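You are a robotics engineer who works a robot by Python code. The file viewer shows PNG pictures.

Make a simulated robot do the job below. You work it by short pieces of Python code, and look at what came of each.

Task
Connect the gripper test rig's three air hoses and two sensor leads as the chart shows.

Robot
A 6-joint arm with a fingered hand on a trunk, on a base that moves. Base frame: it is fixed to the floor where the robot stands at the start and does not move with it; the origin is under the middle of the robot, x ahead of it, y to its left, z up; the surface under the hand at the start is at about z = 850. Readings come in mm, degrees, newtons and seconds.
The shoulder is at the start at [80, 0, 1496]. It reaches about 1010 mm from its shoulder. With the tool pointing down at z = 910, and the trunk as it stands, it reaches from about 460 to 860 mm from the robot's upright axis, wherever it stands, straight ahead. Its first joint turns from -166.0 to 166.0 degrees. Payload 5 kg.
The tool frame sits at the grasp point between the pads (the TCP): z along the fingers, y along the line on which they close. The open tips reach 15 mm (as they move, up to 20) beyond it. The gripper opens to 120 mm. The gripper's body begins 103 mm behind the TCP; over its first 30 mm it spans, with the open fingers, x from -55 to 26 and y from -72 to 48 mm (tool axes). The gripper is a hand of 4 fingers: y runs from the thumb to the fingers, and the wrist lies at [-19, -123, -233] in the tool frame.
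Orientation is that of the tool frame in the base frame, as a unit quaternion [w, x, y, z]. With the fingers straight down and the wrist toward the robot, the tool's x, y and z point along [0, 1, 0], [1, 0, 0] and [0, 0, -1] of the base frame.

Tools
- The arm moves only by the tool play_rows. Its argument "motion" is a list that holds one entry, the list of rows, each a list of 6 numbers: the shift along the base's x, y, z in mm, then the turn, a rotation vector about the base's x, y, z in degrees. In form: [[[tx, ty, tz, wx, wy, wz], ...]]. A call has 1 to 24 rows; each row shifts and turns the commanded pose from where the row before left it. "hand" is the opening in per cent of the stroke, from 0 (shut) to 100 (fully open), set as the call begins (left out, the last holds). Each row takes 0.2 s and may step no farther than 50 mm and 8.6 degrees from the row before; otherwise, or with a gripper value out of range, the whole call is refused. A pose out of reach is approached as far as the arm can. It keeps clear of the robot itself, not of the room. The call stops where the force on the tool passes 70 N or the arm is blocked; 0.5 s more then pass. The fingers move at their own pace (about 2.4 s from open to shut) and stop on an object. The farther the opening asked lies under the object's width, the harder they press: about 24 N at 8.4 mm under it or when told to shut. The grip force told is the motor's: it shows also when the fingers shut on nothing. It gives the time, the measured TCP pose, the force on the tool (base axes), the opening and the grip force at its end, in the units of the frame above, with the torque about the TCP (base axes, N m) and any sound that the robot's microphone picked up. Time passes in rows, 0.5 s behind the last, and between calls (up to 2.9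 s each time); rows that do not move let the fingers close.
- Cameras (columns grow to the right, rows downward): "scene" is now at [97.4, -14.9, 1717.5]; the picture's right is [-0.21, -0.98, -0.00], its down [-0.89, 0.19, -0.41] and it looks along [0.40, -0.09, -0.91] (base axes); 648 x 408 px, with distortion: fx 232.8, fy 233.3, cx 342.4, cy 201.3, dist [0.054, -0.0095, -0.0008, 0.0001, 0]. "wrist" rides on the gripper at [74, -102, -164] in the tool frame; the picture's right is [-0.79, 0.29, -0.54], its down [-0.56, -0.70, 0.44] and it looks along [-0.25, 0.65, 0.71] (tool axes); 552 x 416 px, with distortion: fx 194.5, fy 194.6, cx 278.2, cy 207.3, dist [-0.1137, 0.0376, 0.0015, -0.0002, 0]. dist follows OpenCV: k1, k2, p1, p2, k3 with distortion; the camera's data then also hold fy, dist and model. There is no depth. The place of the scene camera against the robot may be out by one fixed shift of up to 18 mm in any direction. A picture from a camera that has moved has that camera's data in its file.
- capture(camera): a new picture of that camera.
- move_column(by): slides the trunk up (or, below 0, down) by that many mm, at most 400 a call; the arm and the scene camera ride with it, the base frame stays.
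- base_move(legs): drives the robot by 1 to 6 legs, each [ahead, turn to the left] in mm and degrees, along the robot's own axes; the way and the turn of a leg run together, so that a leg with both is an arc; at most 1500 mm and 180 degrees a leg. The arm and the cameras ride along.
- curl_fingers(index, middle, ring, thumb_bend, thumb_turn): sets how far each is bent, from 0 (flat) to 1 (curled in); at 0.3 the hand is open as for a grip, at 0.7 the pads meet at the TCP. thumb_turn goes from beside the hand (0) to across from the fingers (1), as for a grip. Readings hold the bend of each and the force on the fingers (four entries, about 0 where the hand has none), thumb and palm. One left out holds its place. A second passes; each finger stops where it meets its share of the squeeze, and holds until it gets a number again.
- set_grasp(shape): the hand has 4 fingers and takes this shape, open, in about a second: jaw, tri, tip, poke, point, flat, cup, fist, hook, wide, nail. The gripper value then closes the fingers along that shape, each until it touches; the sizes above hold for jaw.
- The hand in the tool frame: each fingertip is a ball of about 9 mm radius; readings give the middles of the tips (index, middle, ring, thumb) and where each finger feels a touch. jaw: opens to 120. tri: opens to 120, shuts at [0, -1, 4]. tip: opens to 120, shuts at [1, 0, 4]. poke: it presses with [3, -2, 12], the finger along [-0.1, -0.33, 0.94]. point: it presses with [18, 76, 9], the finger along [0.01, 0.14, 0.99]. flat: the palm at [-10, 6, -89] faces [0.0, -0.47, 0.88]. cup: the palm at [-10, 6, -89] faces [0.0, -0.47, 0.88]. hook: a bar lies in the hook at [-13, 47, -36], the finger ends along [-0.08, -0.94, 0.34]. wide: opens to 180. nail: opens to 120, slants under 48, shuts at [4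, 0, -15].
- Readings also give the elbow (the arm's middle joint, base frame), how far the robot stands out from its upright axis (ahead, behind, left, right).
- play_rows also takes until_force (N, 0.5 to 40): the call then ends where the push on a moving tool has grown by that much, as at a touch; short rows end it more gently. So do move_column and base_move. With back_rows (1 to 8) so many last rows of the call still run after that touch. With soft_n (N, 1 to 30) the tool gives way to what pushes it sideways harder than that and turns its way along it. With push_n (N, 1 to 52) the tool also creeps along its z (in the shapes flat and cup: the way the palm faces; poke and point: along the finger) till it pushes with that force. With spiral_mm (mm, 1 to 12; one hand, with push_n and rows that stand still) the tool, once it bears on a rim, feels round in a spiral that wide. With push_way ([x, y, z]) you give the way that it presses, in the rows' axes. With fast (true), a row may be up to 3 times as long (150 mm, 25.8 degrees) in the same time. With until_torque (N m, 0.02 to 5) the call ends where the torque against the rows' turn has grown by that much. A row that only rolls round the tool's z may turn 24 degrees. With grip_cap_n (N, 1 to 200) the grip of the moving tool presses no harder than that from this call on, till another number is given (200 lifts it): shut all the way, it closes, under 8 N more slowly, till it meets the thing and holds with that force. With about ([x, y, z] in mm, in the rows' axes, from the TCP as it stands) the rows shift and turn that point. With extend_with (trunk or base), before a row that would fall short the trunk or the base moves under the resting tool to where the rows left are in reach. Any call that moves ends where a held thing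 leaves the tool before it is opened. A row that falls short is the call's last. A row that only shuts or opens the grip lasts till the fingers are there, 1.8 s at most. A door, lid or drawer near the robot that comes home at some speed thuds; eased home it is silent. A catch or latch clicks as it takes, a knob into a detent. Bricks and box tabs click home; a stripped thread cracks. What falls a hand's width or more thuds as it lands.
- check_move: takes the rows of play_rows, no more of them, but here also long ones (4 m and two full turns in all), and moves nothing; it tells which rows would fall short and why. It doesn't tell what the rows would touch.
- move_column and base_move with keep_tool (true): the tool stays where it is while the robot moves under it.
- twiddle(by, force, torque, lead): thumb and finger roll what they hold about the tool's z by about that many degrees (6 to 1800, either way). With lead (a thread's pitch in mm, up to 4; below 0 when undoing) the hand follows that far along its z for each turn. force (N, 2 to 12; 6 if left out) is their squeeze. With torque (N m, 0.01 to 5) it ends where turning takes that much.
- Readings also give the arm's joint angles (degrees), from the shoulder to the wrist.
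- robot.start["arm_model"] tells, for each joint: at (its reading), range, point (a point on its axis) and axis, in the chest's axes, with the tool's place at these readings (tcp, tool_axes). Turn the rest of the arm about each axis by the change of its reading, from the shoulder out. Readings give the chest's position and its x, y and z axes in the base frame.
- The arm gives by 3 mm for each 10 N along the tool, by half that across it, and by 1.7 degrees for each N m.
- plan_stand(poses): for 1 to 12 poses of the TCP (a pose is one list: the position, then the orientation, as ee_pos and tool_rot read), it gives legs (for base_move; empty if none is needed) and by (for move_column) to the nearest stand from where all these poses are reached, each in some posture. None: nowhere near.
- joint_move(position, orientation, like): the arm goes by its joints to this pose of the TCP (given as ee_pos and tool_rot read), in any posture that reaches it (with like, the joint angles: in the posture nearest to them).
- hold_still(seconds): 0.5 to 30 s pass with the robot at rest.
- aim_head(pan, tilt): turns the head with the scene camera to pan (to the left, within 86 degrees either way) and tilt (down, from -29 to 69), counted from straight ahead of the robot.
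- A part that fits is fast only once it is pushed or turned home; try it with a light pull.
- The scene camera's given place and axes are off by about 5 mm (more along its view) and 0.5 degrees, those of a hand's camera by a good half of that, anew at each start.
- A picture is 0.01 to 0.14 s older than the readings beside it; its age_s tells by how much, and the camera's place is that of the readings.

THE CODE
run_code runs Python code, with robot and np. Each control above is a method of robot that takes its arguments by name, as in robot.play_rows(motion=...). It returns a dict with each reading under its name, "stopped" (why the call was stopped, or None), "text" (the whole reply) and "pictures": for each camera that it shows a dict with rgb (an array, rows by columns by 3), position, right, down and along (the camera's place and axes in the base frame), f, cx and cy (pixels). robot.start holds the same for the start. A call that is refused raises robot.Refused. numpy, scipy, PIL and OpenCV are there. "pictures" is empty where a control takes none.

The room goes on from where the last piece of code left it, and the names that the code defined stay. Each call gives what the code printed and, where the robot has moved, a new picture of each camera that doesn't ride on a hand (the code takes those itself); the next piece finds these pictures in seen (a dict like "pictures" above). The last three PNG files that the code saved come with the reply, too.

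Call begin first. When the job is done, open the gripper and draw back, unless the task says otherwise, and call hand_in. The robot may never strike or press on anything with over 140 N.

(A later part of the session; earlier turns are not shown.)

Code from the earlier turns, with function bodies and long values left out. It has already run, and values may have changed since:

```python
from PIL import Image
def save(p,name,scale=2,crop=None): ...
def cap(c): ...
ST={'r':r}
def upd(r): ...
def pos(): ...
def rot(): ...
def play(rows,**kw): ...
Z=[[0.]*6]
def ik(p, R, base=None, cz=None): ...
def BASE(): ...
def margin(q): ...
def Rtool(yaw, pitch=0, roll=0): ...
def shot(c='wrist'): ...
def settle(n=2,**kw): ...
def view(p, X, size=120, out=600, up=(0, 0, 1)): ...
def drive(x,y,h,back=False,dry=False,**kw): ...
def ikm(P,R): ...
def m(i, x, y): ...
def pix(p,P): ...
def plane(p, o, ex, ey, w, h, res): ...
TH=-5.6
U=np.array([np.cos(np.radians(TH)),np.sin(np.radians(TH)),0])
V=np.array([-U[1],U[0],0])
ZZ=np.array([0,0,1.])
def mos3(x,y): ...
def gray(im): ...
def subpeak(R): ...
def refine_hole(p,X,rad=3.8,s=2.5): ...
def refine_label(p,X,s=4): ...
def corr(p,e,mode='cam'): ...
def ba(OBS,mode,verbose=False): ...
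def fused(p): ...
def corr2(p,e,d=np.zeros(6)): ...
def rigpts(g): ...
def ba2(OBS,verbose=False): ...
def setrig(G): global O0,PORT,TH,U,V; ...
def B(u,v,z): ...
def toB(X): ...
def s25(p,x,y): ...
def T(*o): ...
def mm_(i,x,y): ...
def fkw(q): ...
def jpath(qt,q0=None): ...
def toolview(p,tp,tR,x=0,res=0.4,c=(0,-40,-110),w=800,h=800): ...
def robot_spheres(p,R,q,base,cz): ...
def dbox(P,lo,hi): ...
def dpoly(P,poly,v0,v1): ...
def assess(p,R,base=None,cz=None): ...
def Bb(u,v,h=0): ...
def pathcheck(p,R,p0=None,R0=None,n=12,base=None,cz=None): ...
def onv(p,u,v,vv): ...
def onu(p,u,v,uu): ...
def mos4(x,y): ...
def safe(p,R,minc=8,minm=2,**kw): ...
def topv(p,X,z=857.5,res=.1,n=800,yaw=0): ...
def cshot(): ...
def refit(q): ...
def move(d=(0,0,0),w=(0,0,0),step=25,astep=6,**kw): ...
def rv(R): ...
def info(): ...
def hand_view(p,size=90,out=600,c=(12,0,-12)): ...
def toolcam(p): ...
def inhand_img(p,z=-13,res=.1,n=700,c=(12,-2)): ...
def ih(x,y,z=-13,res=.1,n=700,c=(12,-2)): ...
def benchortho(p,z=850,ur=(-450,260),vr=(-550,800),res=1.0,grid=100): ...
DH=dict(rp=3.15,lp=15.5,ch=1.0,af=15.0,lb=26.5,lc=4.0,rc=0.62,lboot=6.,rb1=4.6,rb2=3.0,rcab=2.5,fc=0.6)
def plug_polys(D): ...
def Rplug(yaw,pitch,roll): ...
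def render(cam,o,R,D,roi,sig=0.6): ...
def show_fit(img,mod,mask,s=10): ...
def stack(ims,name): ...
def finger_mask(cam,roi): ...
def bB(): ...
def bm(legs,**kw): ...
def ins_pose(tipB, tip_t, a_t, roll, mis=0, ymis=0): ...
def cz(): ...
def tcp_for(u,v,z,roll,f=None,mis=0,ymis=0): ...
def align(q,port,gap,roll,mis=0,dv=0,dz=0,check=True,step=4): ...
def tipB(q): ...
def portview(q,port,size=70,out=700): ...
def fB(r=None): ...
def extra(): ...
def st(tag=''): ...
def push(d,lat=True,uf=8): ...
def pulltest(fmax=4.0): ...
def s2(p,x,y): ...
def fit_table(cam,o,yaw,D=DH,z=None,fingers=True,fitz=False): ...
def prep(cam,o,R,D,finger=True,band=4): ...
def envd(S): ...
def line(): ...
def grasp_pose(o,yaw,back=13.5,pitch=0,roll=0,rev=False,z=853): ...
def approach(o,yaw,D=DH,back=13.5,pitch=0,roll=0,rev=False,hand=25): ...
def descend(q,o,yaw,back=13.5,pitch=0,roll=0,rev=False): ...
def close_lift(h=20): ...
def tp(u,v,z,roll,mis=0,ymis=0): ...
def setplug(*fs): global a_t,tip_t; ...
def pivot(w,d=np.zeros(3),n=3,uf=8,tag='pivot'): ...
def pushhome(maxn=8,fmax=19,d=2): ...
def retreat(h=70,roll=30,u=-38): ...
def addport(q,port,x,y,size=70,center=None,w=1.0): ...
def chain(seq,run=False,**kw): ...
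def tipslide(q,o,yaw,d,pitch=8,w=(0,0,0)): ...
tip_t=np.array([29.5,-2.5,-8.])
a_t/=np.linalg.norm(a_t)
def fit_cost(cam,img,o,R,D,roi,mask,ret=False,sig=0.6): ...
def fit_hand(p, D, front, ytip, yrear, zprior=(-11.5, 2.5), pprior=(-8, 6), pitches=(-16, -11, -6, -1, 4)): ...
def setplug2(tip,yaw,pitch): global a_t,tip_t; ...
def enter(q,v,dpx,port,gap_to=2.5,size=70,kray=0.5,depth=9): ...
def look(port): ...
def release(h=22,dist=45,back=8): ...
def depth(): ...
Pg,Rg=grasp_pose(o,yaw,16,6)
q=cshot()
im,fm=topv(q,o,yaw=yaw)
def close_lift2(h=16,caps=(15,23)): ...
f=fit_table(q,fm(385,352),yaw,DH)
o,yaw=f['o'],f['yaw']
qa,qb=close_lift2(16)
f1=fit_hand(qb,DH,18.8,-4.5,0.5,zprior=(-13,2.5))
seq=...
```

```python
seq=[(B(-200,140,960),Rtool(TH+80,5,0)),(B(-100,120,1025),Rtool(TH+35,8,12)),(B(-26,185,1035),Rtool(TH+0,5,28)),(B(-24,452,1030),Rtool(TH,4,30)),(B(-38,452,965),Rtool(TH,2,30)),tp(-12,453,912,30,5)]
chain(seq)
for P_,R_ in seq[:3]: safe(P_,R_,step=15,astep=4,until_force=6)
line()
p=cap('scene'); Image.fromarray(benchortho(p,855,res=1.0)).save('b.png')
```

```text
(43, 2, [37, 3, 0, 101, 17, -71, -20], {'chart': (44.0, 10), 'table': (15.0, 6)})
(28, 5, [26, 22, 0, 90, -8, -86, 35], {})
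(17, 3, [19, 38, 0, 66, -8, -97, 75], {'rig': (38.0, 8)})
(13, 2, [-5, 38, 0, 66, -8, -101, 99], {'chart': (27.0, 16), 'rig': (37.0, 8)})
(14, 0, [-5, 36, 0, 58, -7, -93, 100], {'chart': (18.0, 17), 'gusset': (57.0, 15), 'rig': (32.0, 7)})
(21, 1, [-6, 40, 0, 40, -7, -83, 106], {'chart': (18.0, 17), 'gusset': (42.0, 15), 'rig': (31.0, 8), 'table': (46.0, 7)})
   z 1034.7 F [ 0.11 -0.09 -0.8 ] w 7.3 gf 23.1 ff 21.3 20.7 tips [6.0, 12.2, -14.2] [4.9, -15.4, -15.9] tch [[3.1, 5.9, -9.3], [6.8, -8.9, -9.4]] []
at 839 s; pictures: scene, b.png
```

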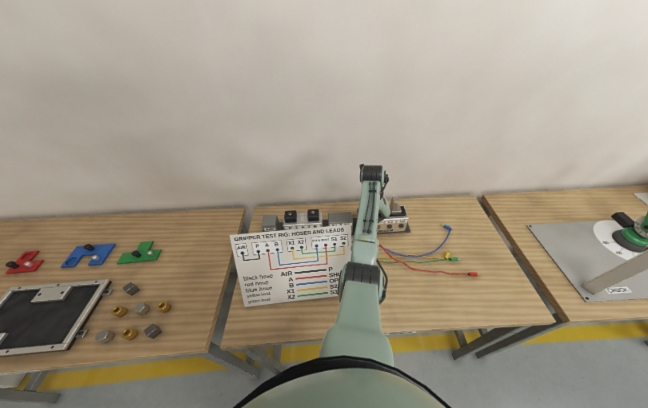

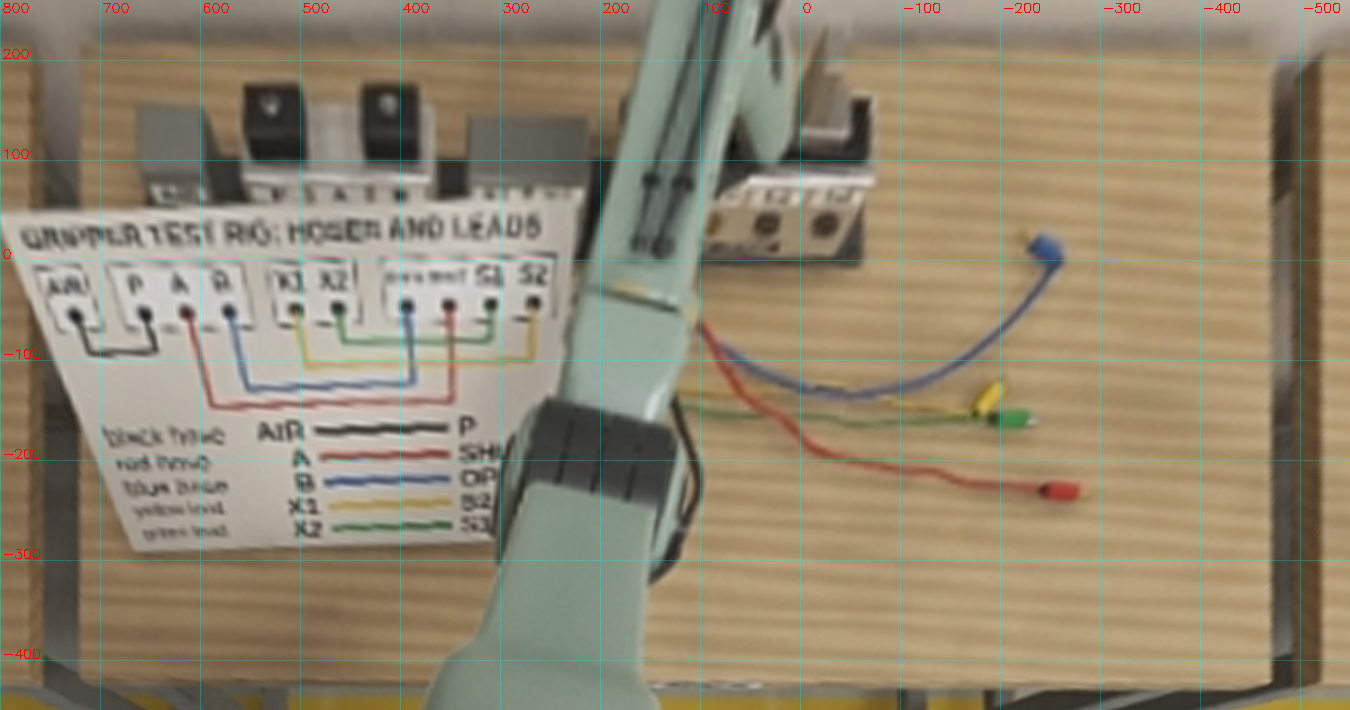

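```python
safe(B(-28,300,1010),Rtool(TH,4,30),step=10,astep=3,until_force=4); line()
safe(B(-31,445,1000),Rtool(TH,3,30),step=10,astep=3,until_force=4); line()
safe(B(-38,450,960),Rtool(TH,2,30),step=8,astep=3,until_force=4); settle(); line()
q=cshot(); save(q,'b.png',2); Image.fromarray(inhand_img(q)).save('a.png')
p=cap('scene'); Image.fromarray(benchortho(p,855,res=1.0)).save('c.png')
```

```text
z 1009.2 F [-0.42  0.15 -0.3 ] w 7.3 gf 22.6 ff 21.4 20.8 tips [6.0, 12.2, -14.2] [4.9, -15.4, -15.9] tch [[3.2, 6.9, -8.3], [6.1, -9.5, -10.2]] []
   z 1000.0 F [ 0.81 -0.01 -0.2 ] w 7.3 gf 22.5 ff 23.6 23.8 tips [5.3, 11.9, -14.4] [4.2, -15.0, -16.2] tch [[0.8, 6.1, -9.3], [5.9, -9.3, -11.5]] []
   z 959.9 F [ 0.45  0.09 -0.03] w 7.8 gf 22.9 ff 22.9 22.7 tips [5.3, 11.9, -14.4] [4.4, -15.2, -17.0] tch [[1.0, 6.5, -9.4], [4.6, -8.0, -11.3]] []
at 853 s; pictures: scene, b.png, a.png, c.png
```

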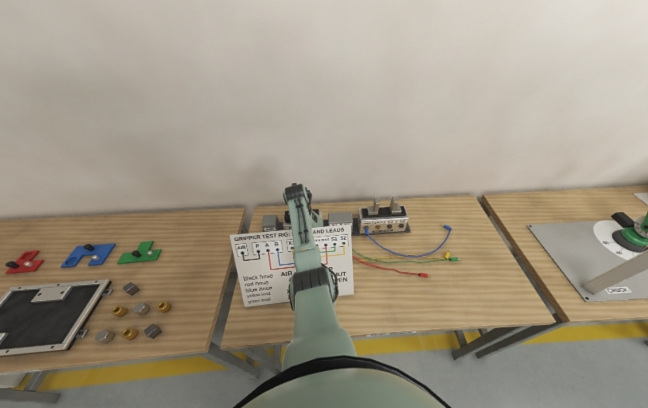

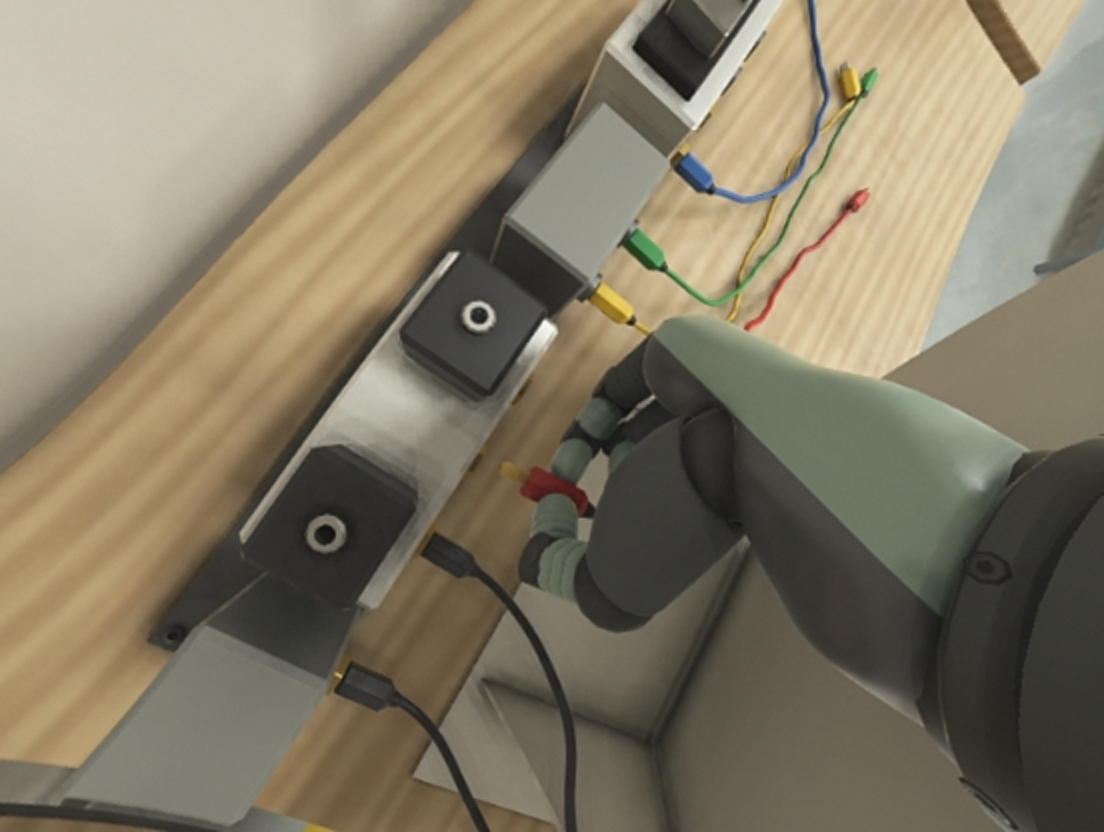

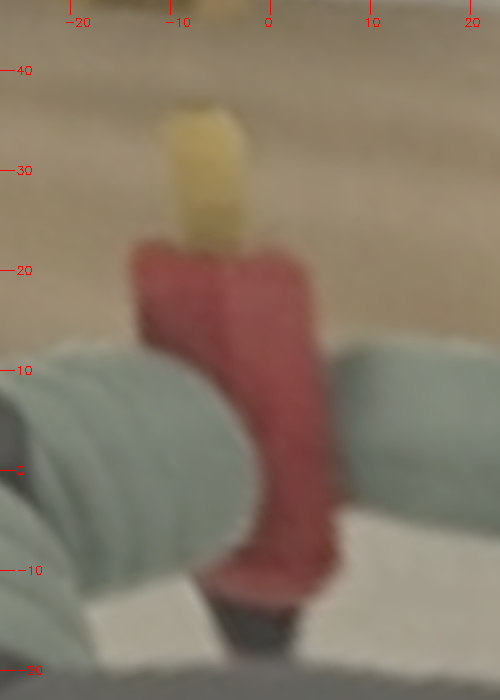

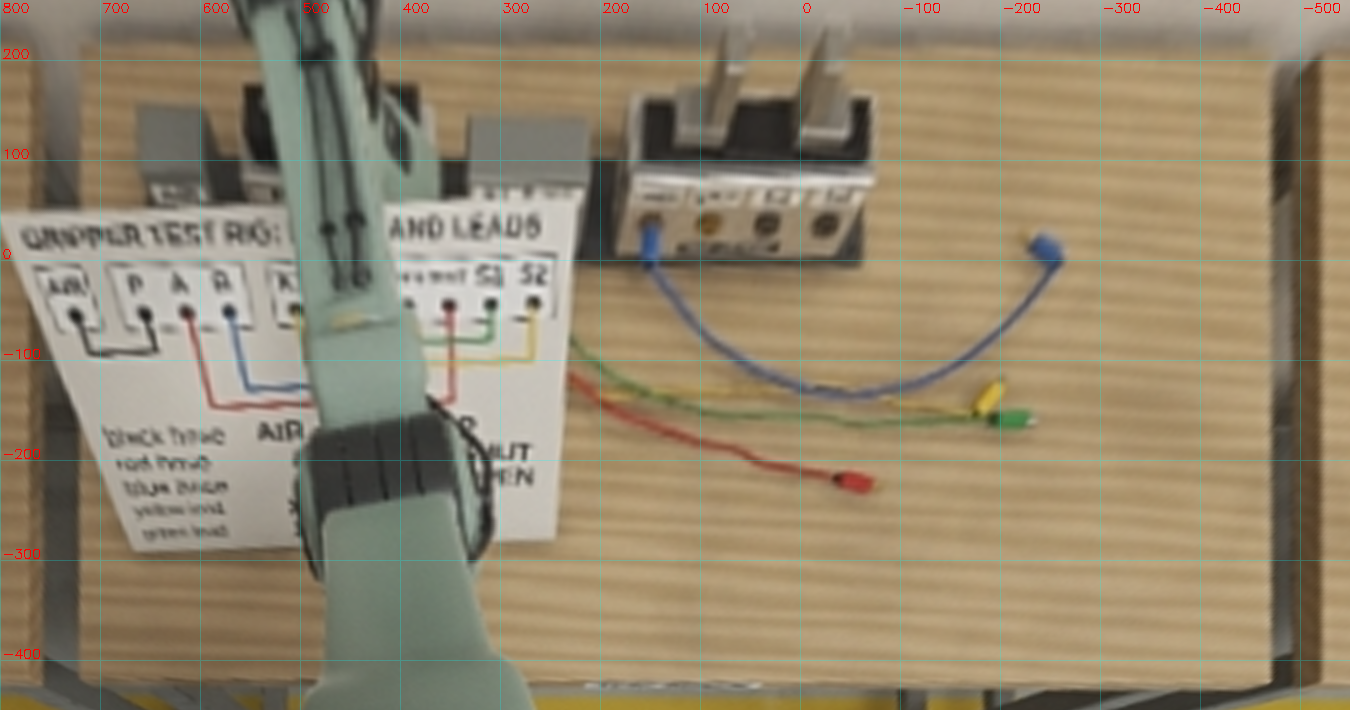

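```python
f2=fit_hand(q,DH,21.5,-6.8,-0.5,zprior=(-10,2.0)); setplug(f2); Image.fromarray(f2['im']).save('b.png')
print(pathcheck(*tp(-12,453,911,30,4)), pathcheck(*tp(17,453,911,30,0),*tp(-12,453,911,30,4)))
```

```text
tip [33.52 -2.97 -6.77] pinch [ 2.59 -1.63 -9.91] yaw -2.5 pitch-up -5.8 roll 3 cost 490 prof [25, 5, 1, 16, 44] ymid -1.6
tip_t [33.52 -2.97 -6.77] a [ 0.99 -0.04  0.1 ]
(22, 1, [-6, 39, 0, 42, -7, -84, 107], {'chart': (19.0, 21), 'gusset': (41.0, 15), 'rig': (30.0, 8), 'table': (49.0, 7)}) (31, 0, [-5, 43, 0, 34, -8, -76, 108], {'chart': (19.0, 21), 'gusset': (41.0, 15), 'rig': (10.0, 2), 'table': (46.0, 7)})
at 853 s; pictures: b.png
```

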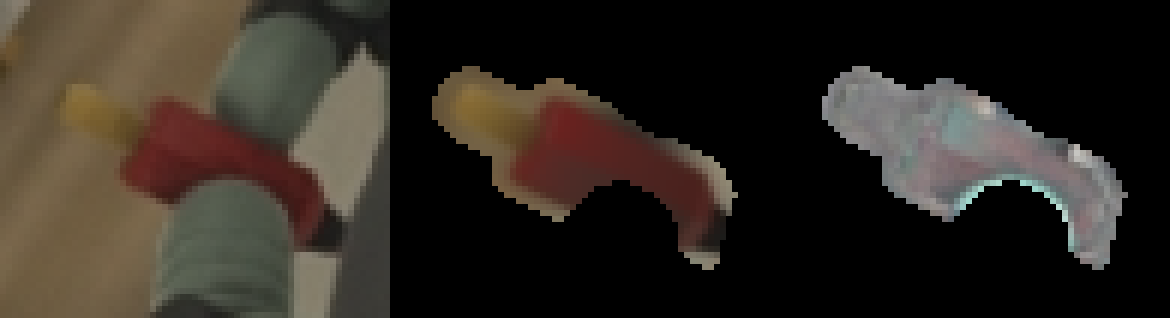

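```python
upd(robot.move_column(by=-8,keep_tool=True)); settle()
align(cshot(),'A',12,30,3); st(); qe,ve=look('A'); print(ST['r']['joint angles'],cz())
```

```text
(21, 3, [-6, 38, 0, 45, -7, -85, 107], {'chart': (15.0, 21), 'gusset': (40.0, 15), 'rig': (31.0, 8), 'table': (48.0, 7)})
 tip [-11.12 451.36 910.64] F [ 0.1  -0.18  0.12] w 7.4 ff 20.4 20.1 tch [[1.5, 5.9, -7.9], [3.9, -8.5, -11.6]] []
[-10.41 451.58 910.56]
[-5.7, 37.4, 0.0, 46.0, -6.8, -84.4, 107.1] 1542.7
at 858 s; pictures: scene, a.png
```

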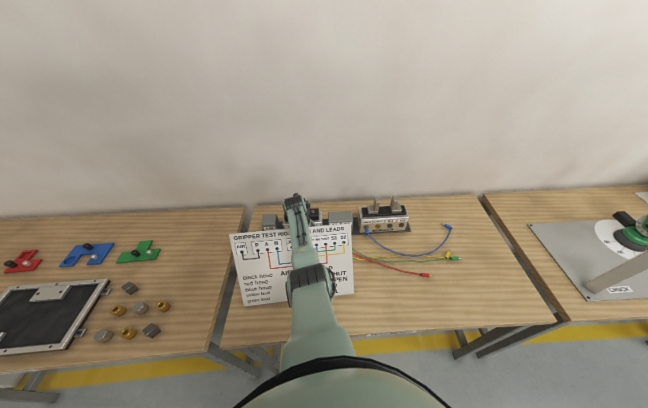

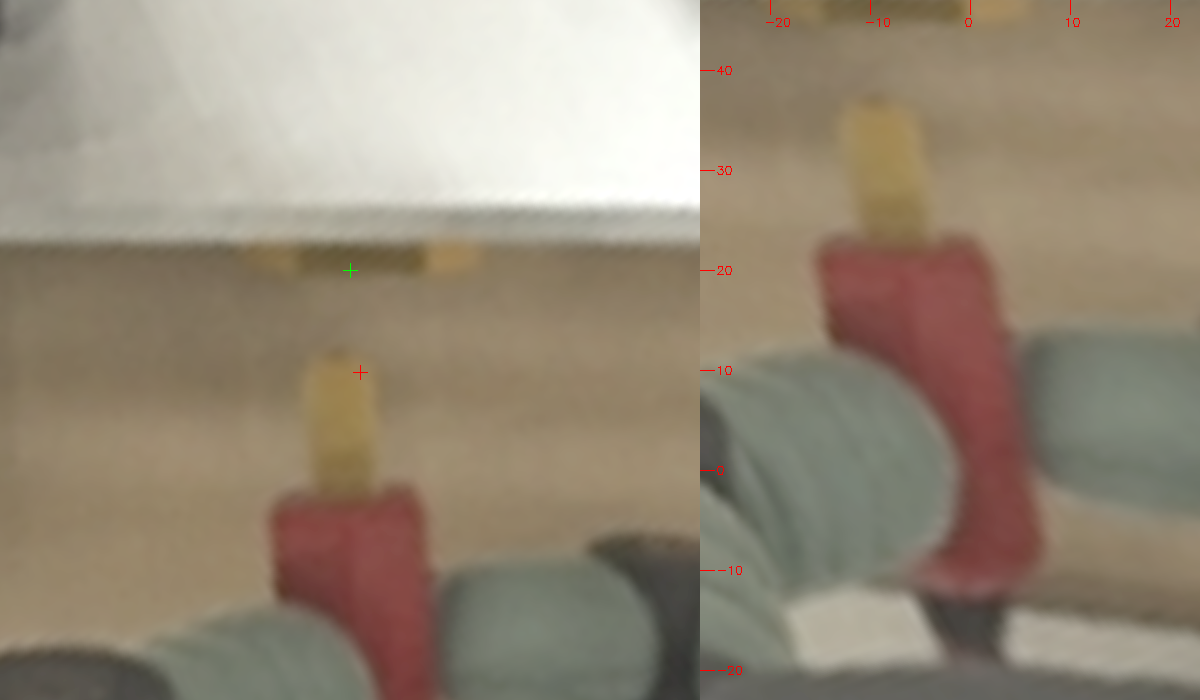

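```python
settle(3); line(); q=cshot()
f3=fit_hand(q,DH,22.5,-9.5,-1,zprior=(-10,2.0)); Image.fromarray(f3['im']).save('b.png'); setplug(f3)
align(q,'A',11,30,2); st(); qe,ve=look('A')
```

```text
z 902.7 F [ 0.16 -0.22 -0.03] w 7.5 gf 23.0 ff 20.0 19.9 tips [7.4, 12.4, -14.7] [4.8, -16.2, -16.5] tch [[2.7, 6.0, -8.8], [4.1, -9.5, -12.8]] []
tip [34.53 -4.11 -4.77] pinch [  2.68  -2.11 -10.1 ] yaw -3.6 pitch-up -9.5 roll 6 cost 627 prof [21, 4, 6, 26, 65] ymid -1.9
tip_t [34.53 -4.11 -4.77] a [ 0.98 -0.06  0.16]
(30, 1, [-6, 34, 0, 51, -8, -84, 111], {'chart': (0.0, 21), 'gusset': (37.0, 15), 'rig': (36.0, 2), 'table': (47.0, 7)})
Traceback (most recent call last):
  File "code142", line 3, in <module>
    align(q,'A',11,30,2); st(); qe,ve=look('A')
    ~~~~~^^^^^^^^^^^^^^^
  File "code55", line 6, in align
    if c[0]=='unreachable' or c[0]<2 or any(v[0]<4 for k,v in c[3].items()): raise RuntimeError('check')
                                                                             ^^^^^^^^^^^^^^^^^^^^^^^^^^^
RuntimeError: check
at 859 s; pictures: scene, b.png
```

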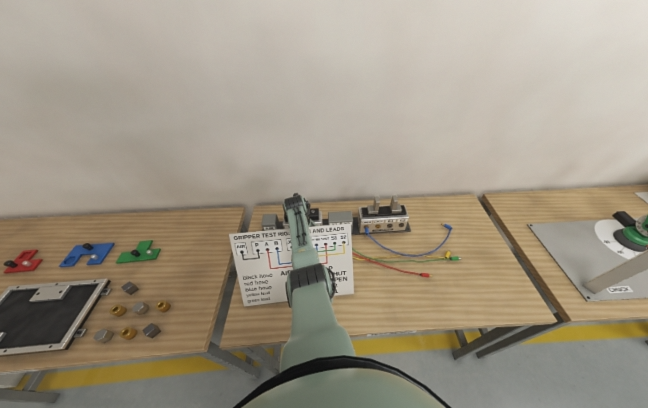

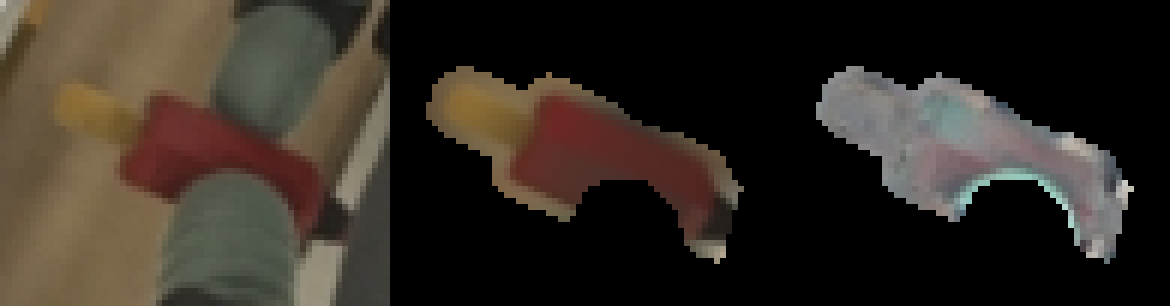

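```python
setplug2([34.5,-4.6,-5.6],-4.3,-8)
align(cshot(),'A',11,30,4.5); st(); qe,ve=look('A'); print(ST['r']['fingertips'])
```

```text
(29, 0, [-6, 38, 0, 45, -7, -85, 110], {'chart': (14.0, 21), 'gusset': (39.0, 15), 'rig': (35.0, 2), 'table': (47.0, 7)})
 tip [-13.89 454.27 911.12] F [ 0.33 -0.18  0.03] w 5.9 ff 20.2 20.2 tch [[4.6, 6.5, -8.5], [7.2, -8.9, -9.4]] []
[-13.06 453.75 910.91]
[[9.2, 11.6, -14.0], [-11.1, -2.4, -69.8], [-33.3, -4.6, -77.3], [3.0, -15.6, -15.5]]
at 860 s; pictures: scene, a.png
```

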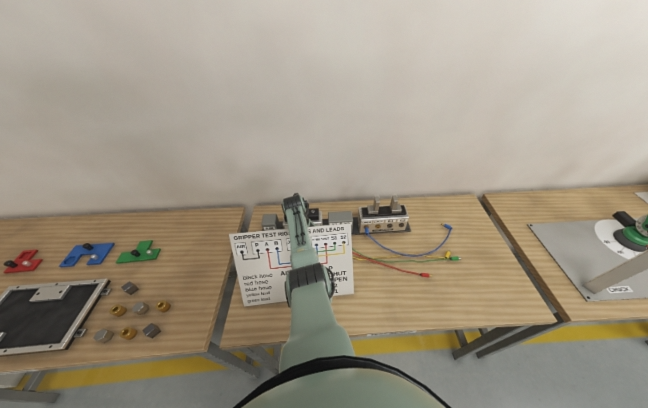

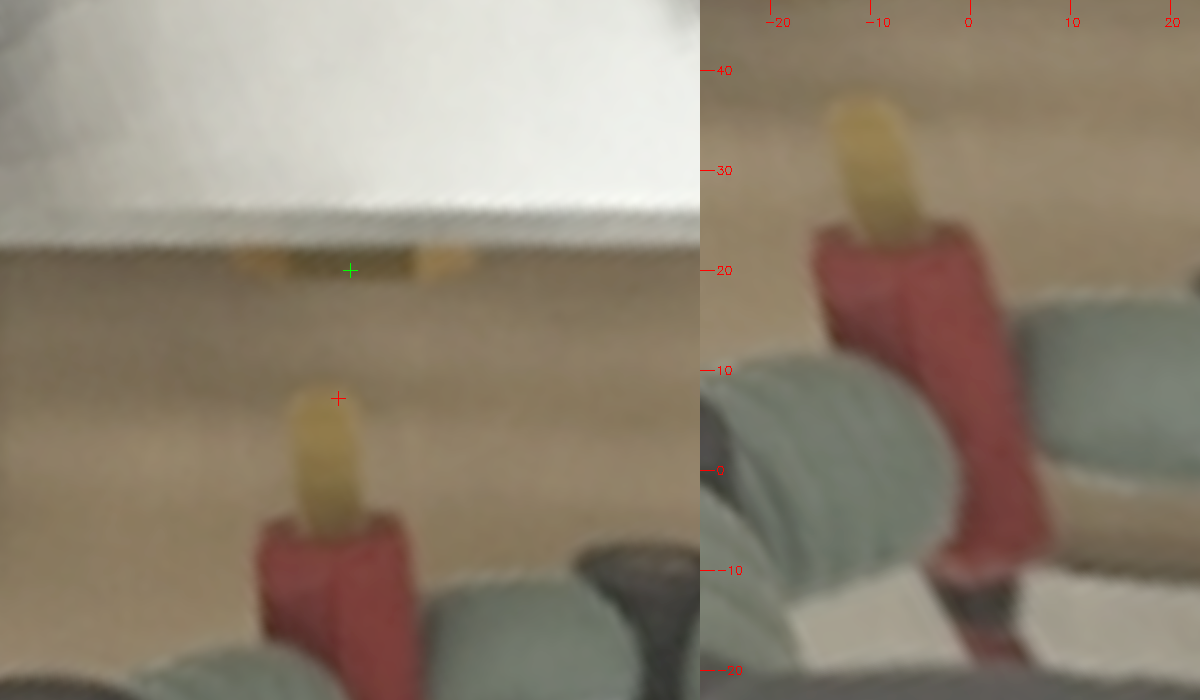

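```python
play(Z*4,hand=0,grip_cap_n=15); line(); settle(5); line(); qe,ve=look('A')
```

```text
z 903.8 F [ 0.36  0.18 -0.26] w 5.8 gf 15.3 ff 17.1 18.5 tips [5.3, 12.1, -13.2] [3.0, -15.6, -15.5] tch [[1.4, 6.4, -7.8], [2.3, -8.4, -10.1]] []
   z 903.8 F [ 0.15 -0.3   0.  ] w 5.8 gf 15.4 ff 16.4 17.2 tips [5.3, 12.1, -13.2] [3.0, -15.6, -15.5] tch [[1.7, 6.1, -7.6], [3.0, -8.8, -10.4]] []
[-13.05 453.71 910.91]
at 862 s; pictures: scene, a.png
```

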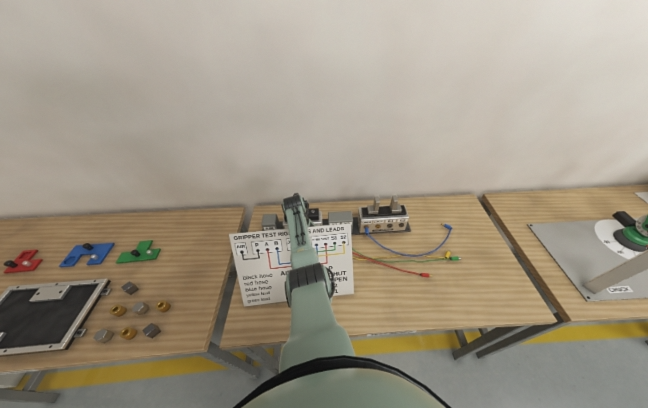

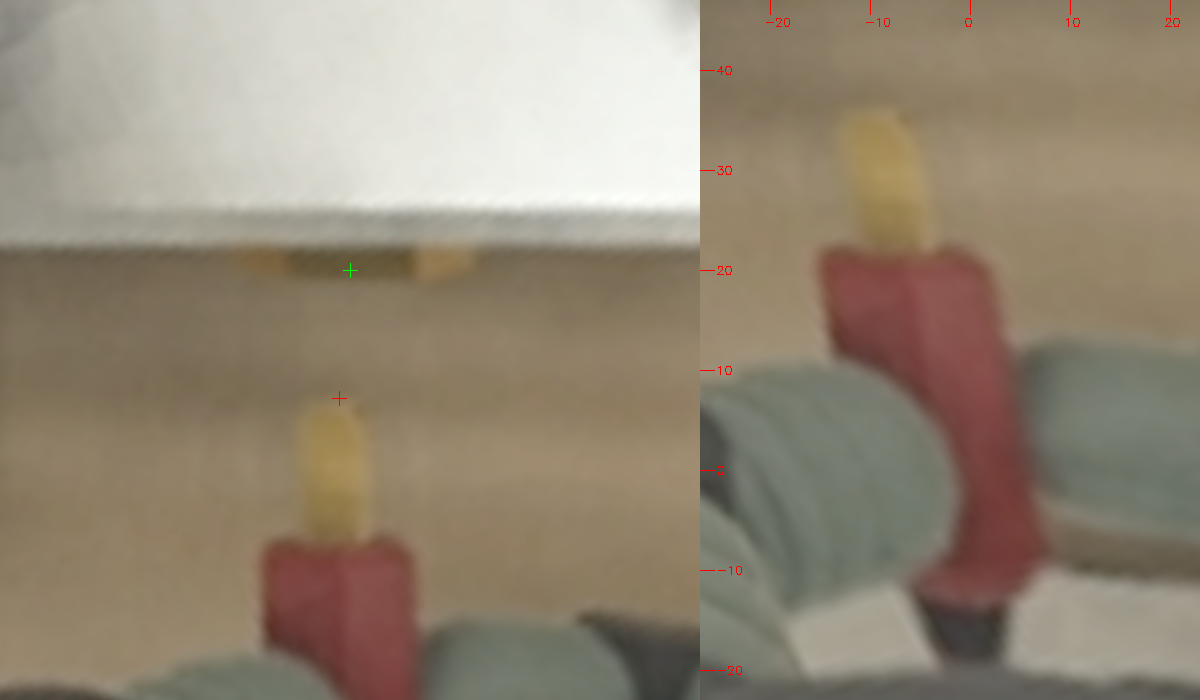

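```python
f4=fit_hand(qe,DH,21.3,-9,-0.8,zprior=(-9.5,2.0)); Image.fromarray(f4['im']).save('b.png')
setplug2(0.5*(f4['tip']+np.array([33.2,-4.2,-5.5])),-4,-8); print(tip_t)
enter(qe,ve,20,'A'); qe,ve=look('A')
```

```text
tip [32.91 -4.15 -3.78] pinch [ 2.45 -1.84 -9.6 ] yaw -4.3 pitch-up -10.8 roll 8 cost 488 prof [20, 0, 6, 21, 49] ymid -1.8
[33.05 -4.17 -4.64]
corr [np.float64(12.0), np.float64(-2.0), np.float64(0.7)] ray err -1.3
 tip [ -2.7  452.83 909.8 ] F [ 0.41 -0.05 -0.5 ] w 5.4 ff 17.2 17.3 tch [[0.9, 6.1, -7.5], [4.2, -8.8, -10.6]] []
 tip [  3.11 451.03 911.82] F [-0.7  -0.08 -0.6 ] w 6.0 ff 16.3 15.5 tch [[1.6, 6.3, -6.9], [0.7, -8.8, -10.0]] ["stopped in row 9: the force on the tool changed by as much as was asked; the commanded pose now lies on the row's line, as far along as the tool got"]
rest tip [  3.11 451.03 911.82] F [-1.02 -0.35 -0.53] w 6.0 ff 16.3 15.3 tch [[1.4, 6.0, -7.6], [1.2, -8.9, -9.4]] []
[  3.09 450.34 911.75]
at 867 s; pictures: scene, b.png, a.png
```

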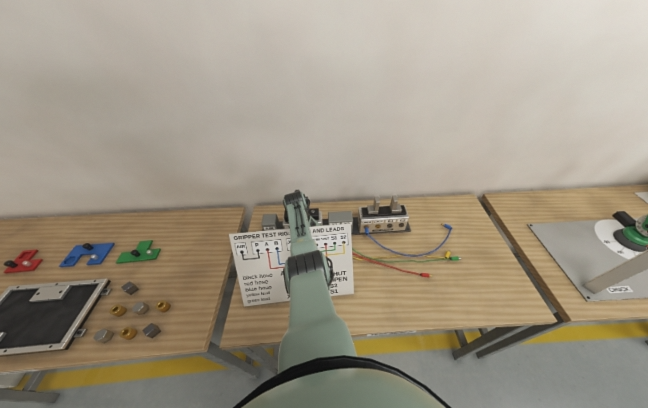

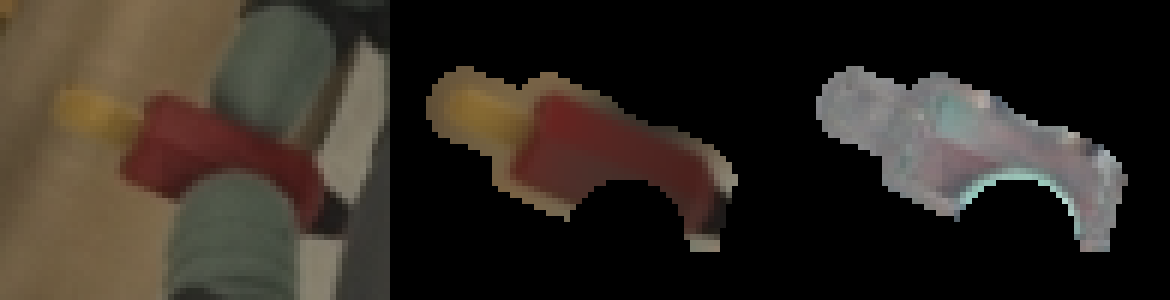

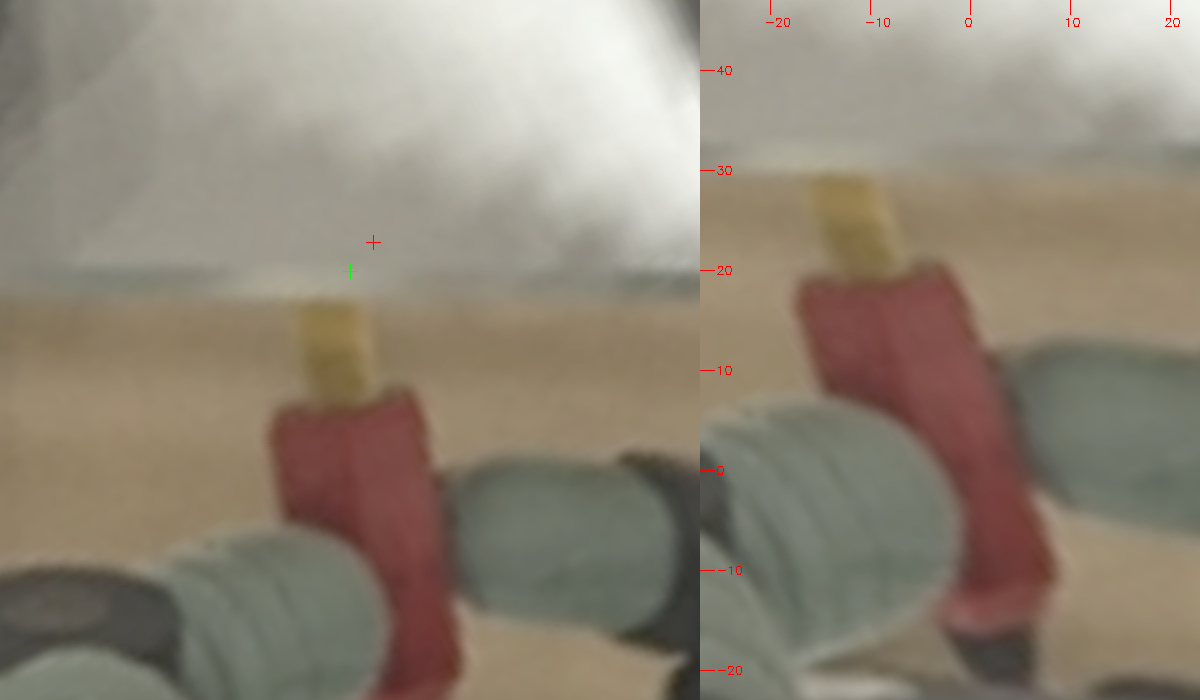

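```python
a=assess(pos()-U*12,rot()); print(a[2]['chart'])
move(-U*12,step=2,until_force=4); settle(3); st(); line(); qe,ve=look('A')
```

```text
(19.0, 26)
 tip [ -8.4  452.34 910.36] F [0.25 0.34 0.13] w 6.0 ff 16.2 15.8 tch [[0.5, 6.1, -6.8], [1.1, -9.3, -11.5]] []
   z 904.1 F [0.25 0.34 0.13] w 6.0 gf 15.2 ff 16.2 15.8 tips [4.9, 12.7, -14.1] [-1.4, -15.4, -17.2] tch [[0.5, 6.1, -6.8], [1.1, -9.3, -11.5]] []
[ -7.67 451.4  910.68]
at 870 s; pictures: scene, a.png
```

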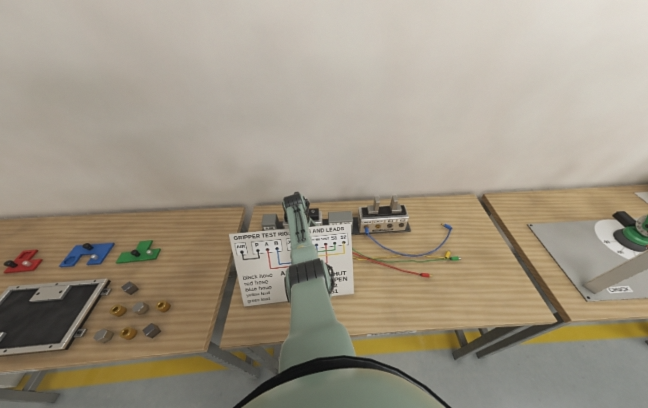

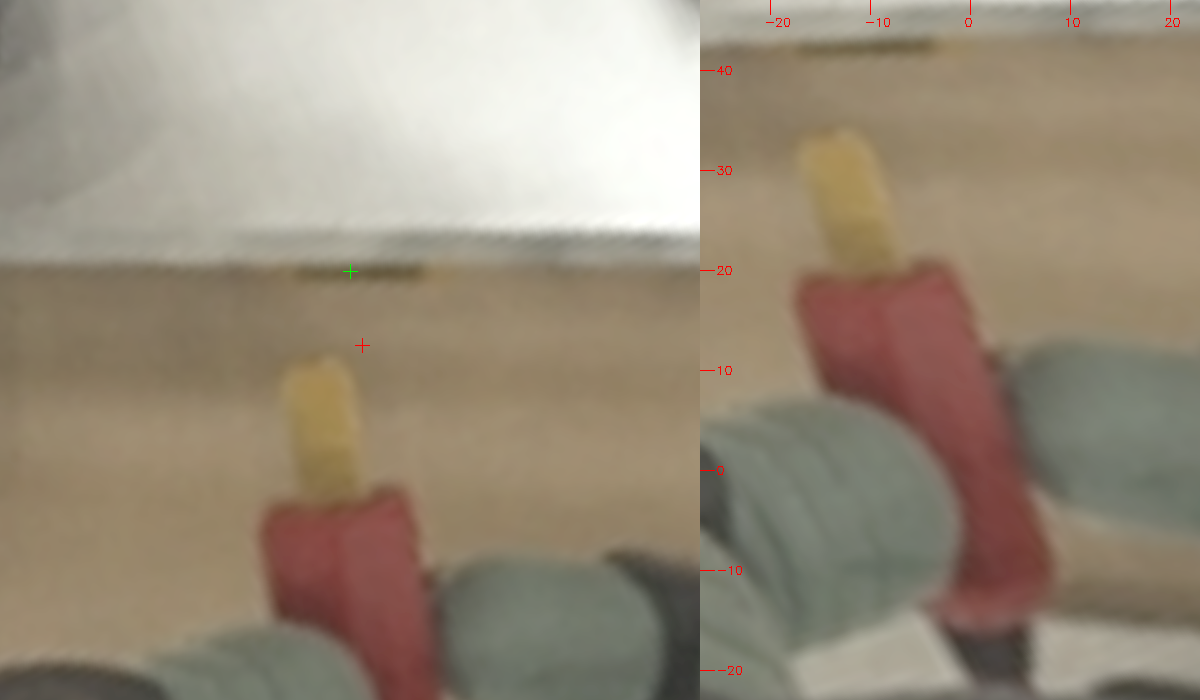

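```python
play(Z*4,hand=0,grip_cap_n=20); line(); settle(4); line(); qe,ve=look('A')
f5=fit_hand(qe,DH,20,-13,0,zprior=(-9.5,2.0),pitches=(-21,-16,-11,-6,-1)); Image.fromarray(f5['im']).save('b.png')
```

```text
z 904.2 F [ 0.53 -0.07 -0.37] w 6.1 gf 20.5 ff 18.7 18.4 tips [5.3, 12.3, -13.8] [0.9, -15.0, -17.0] tch [[0.6, 6.5, -7.8], [2.2, -9.7, -11.3]] []
   z 904.2 F [0.32 0.15 0.16] w 6.1 gf 20.0 ff 18.9 18.4 tips [5.3, 12.3, -13.8] [0.9, -15.0, -17.0] tch [[1.0, 5.7, -7.8], [2.1, -9.2, -11.1]] []
[ -7.66 451.4  910.73]
tip [30.44 -7.19 -1.45] pinch [ 2.05 -2.19 -8.72] yaw -10.0 pitch-up -14.1 roll -3 cost 494 prof [30, 4, 5, 30, 68] ymid -1.3
at 871 s; pictures: scene, a.png, b.png
```

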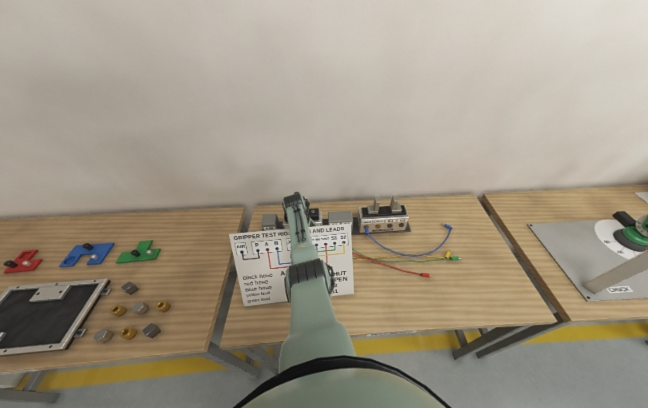

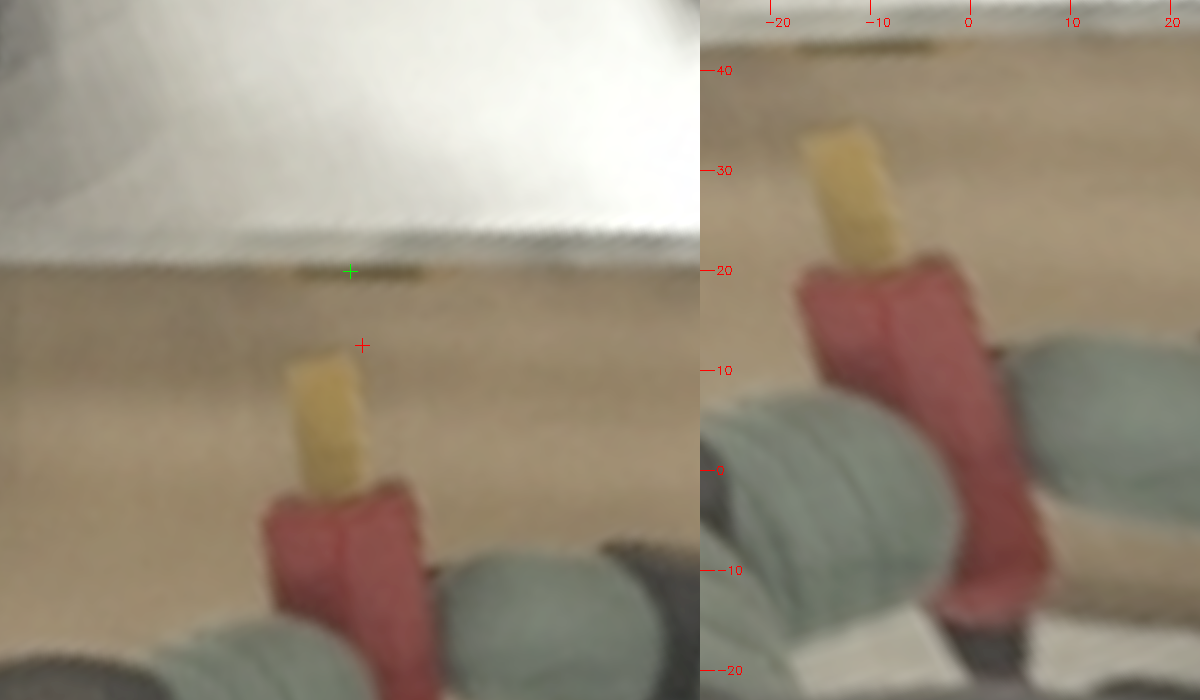

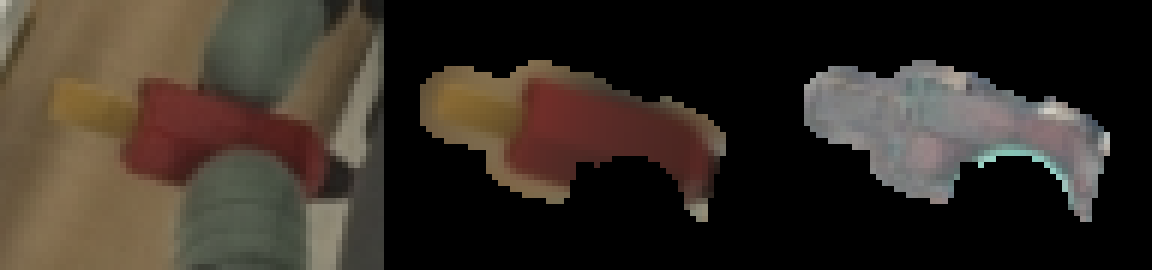

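```python
setplug2([30.8,-7.4,-2.2],-10,-13)
print('now a in bench',[round(float((rot()@a_t)@x),3) for x in (U,V,ZZ)],toB(pos()+rot()@tip_t),assess(pos(),rot())[2])
for roll in (24,30,38,46):
  for mis,ym in ((0,0),(3,0),(3,4),(5,4)):
    out=[]
    for u in (-8,0,17):
        a=assess(*tp(u,452.6,911,roll,mis,ym)); out.append(None if a is None else (int(a[0][3]),int(a[1]),a[2]['chart'],a[2]['gusset'][0],a[2]['rig'][0]))
    print(roll,mis,ym,out)
```

```text
now a in bench [0.986, 0.13, -0.107] [-10.1  456.61 909.92] {'chart': (18.0, 26), 'gusset': (42.0, 15), 'rig': (31.0, 2), 'wall': (172.0, 23), 'table': (49.0, 7), 'neigh': (500.0, 1)}
24 0 0 [(48, 31, (-2.0, 21), 47.0, 31.0), (45, 33, (6.0, 21), 50.0, 23.0), (36, 34, (14.0, 26), 59.0, 6.0)]
24 3 0 [(44, 30, (10.0, 21), 48.0, 29.0), (40, 32, (16.0, 26), 52.0, 21.0), (29, 27, (24.0, 26), 62.0, 4.0)]
24 3 4 [(45, 30, (8.0, 21), 45.0, 31.0), (41, 32, (15.0, 26), 49.0, 23.0), (31, 29, (22.0, 26), 60.0, 6.0)]
24 5 4 [(42, 30, (16.0, 21), 46.0, 30.0), (37, 32, (19.0, 26), 51.0, 22.0), (24, 22, (30.0, 26), 62.0, 5.0)]
30 0 0 [(51, 32, (-2.0, 21), 41.0, 31.0), (48, 33, (5.0, 21), 45.0, 23.0), (40, 37, (14.0, 26), 54.0, 6.0)]
30 3 0 [(47, 30, (9.0, 21), 43.0, 29.0), (43, 32, (16.0, 26), 46.0, 21.0), (34, 32, (22.0, 26), 56.0, 4.0)]
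30 3 4 [(47, 31, (10.0, 21), 39.0, 31.0), (44, 32, (15.0, 26), 44.0, 23.0), (35, 33, (22.0, 26), 55.0, 6.0)]
30 5 4 [(44, 30, (17.0, 26), 41.0, 29.0), (40, 32, (20.0, 26), 46.0, 21.0), (29, 27, (29.0, 26), 57.0, 5.0)]
38 0 0 [(53, 33, (-4.0, 21), 35.0, 31.0), (50, 34, (4.0, 21), 38.0, 23.0), (43, 37, (10.0, 26), 48.0, 6.0)]
38 3 0 [(49, 31, (8.0, 21), 36.0, 29.0), (46, 33, (13.0, 26), 40.0, 21.0), (37, 35, (18.0, 26), 50.0, 4.0)]
38 3 4 [(48, 32, (10.0, 21), 33.0, 30.0), (45, 33, (13.0, 26), 38.0, 22.0), (36, 34, (20.0, 26), 49.0, 5.0)]
38 5 4 [(45, 31, (15.0, 26), 35.0, 29.0), (41, 33, (17.0, 26), 39.0, 21.0), (31, 29, (27.0, 26), 51.0, 4.0)]
46 0 0 [(53, 34, (-5.0, 21), 30.0, 31.0), (50, 36, (-1.0, 25), 33.0, 23.0), (43, 39, (4.0, 26), 43.0, 6.0)]
46 3 0 [(49, 33, (4.0, 25), 31.0, 29.0), (46, 34, (6.0, 26), 34.0, 21.0), (37, 35, (12.0, 26), 45.0, 4.0)]
46 3 4 [(47, 33, (6.0, 26), 28.0, 30.0), (44, 34, (7.0, 26), 32.0, 22.0), (34, 32, (15.0, 26), 44.0, 5.0)]
46 5 4 [(44, 32, (9.0, 26), 29.0, 28.0), (40, 34, (12.0, 26), 34.0, 20.0), (29, 27, (23.0, 26), 46.0, 3.0)]
at 871 s; pictures: none, as the robot has not moved
```

```python
align(cshot(),'A',8,30,3,step=2); st(); line(); qe,ve=look('A')
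```

```text
(30, 2, [-6, 37, 0, 47, -8, -84, 118], {'chart': (9.0, 21), 'gusset': (42.0, 15), 'rig': (29.0, 1), 'table': (49.0, 7)})
 tip [-10.02 452.65 910.23] F [ 0.32 -0.02  0.04] w 5.6 ff 20.6 18.8 tch [[0.5, 7.5, -7.9], [1.5, -7.6, -10.9]] []
   z 902.9 F [ 0.32 -0.02  0.04] w 5.6 gf 20.0 ff 20.6 18.8 tips [5.1, 13.6, -12.5] [0.6, -13.6, -17.4] tch [[0.5, 7.5, -7.9], [1.5, -7.6, -10.9]] []
[ -9.33 451.85 910.4 ]
at 874 s; pictures: scene, a.png
```

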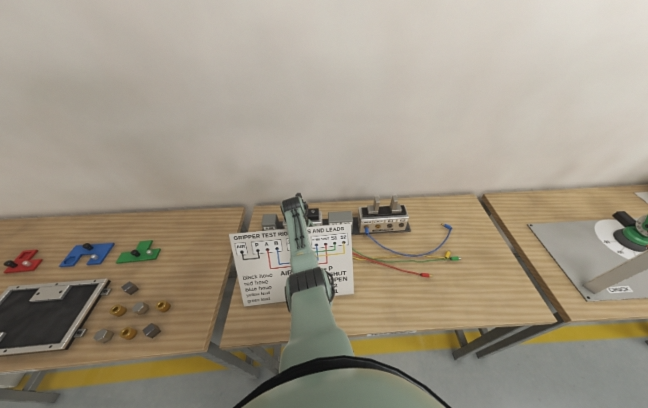

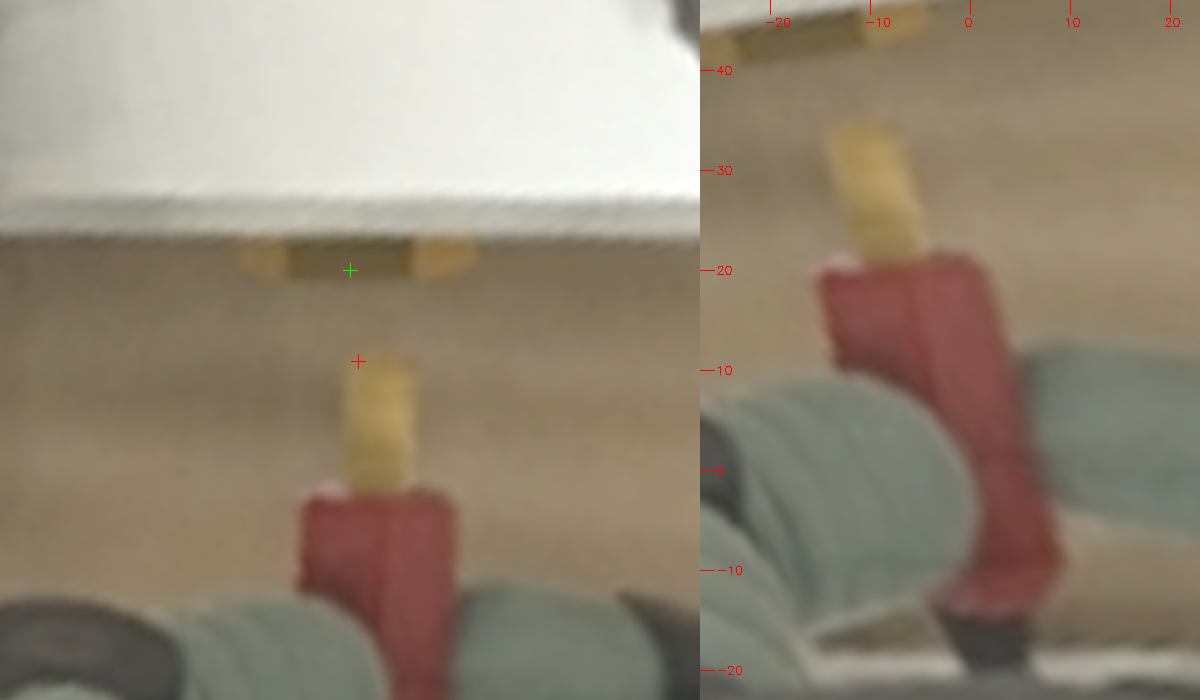

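```python
f6=fit_hand(qe,DH,20.5,-10,1,zprior=(-9.3,2.0),pitches=(-21,-16,-11,-6,-1)); Image.fromarray(f6['im']).save('b.png')
setplug(f6)
def nudge(q,v,dpx,port,gap_to,kray=1.0,dz=0):
    tb=q['tp']+q['tR']@tip_t; e=PORT[port]+ZZ*dz-tb; rr=v['right']; ra=np.cross(U,rr)
    d=rr*dpx*0.1+ra*(e@ra)*kray+U*((e@U)-gap_to); print('corr',[round(float(d@x),1) for x in (U,V,ZZ)],'ray err',round(e@ra,1))
    move(d,step=1.5); settle(2); st()
nudge(qe,ve,-24,'A',5); qe,ve=look('A')
```

```text
tip [30.03 -2.19  2.35] pinch [ 1.6  -0.09 -7.74] yaw -4.2 pitch-up -19.5 roll 10 cost 511 prof [3, 8, 18, 23, 31] ymid 0.0
tip_t [30.03 -2.19  2.35] a [ 0.94 -0.07  0.33]
corr [5.3, 2.0, 7.3] ray err -7.2
 tip [ -4.22 453.41 912.06] F [ 0.06  0.35 -0.52] w 5.2 ff 21.8 22.2 tch [[0.7, 7.2, -6.3], [1.7, -7.5, -10.3]] []
[ -3.64 452.77 912.38]
at 879 s; pictures: scene, b.png, a.png
```

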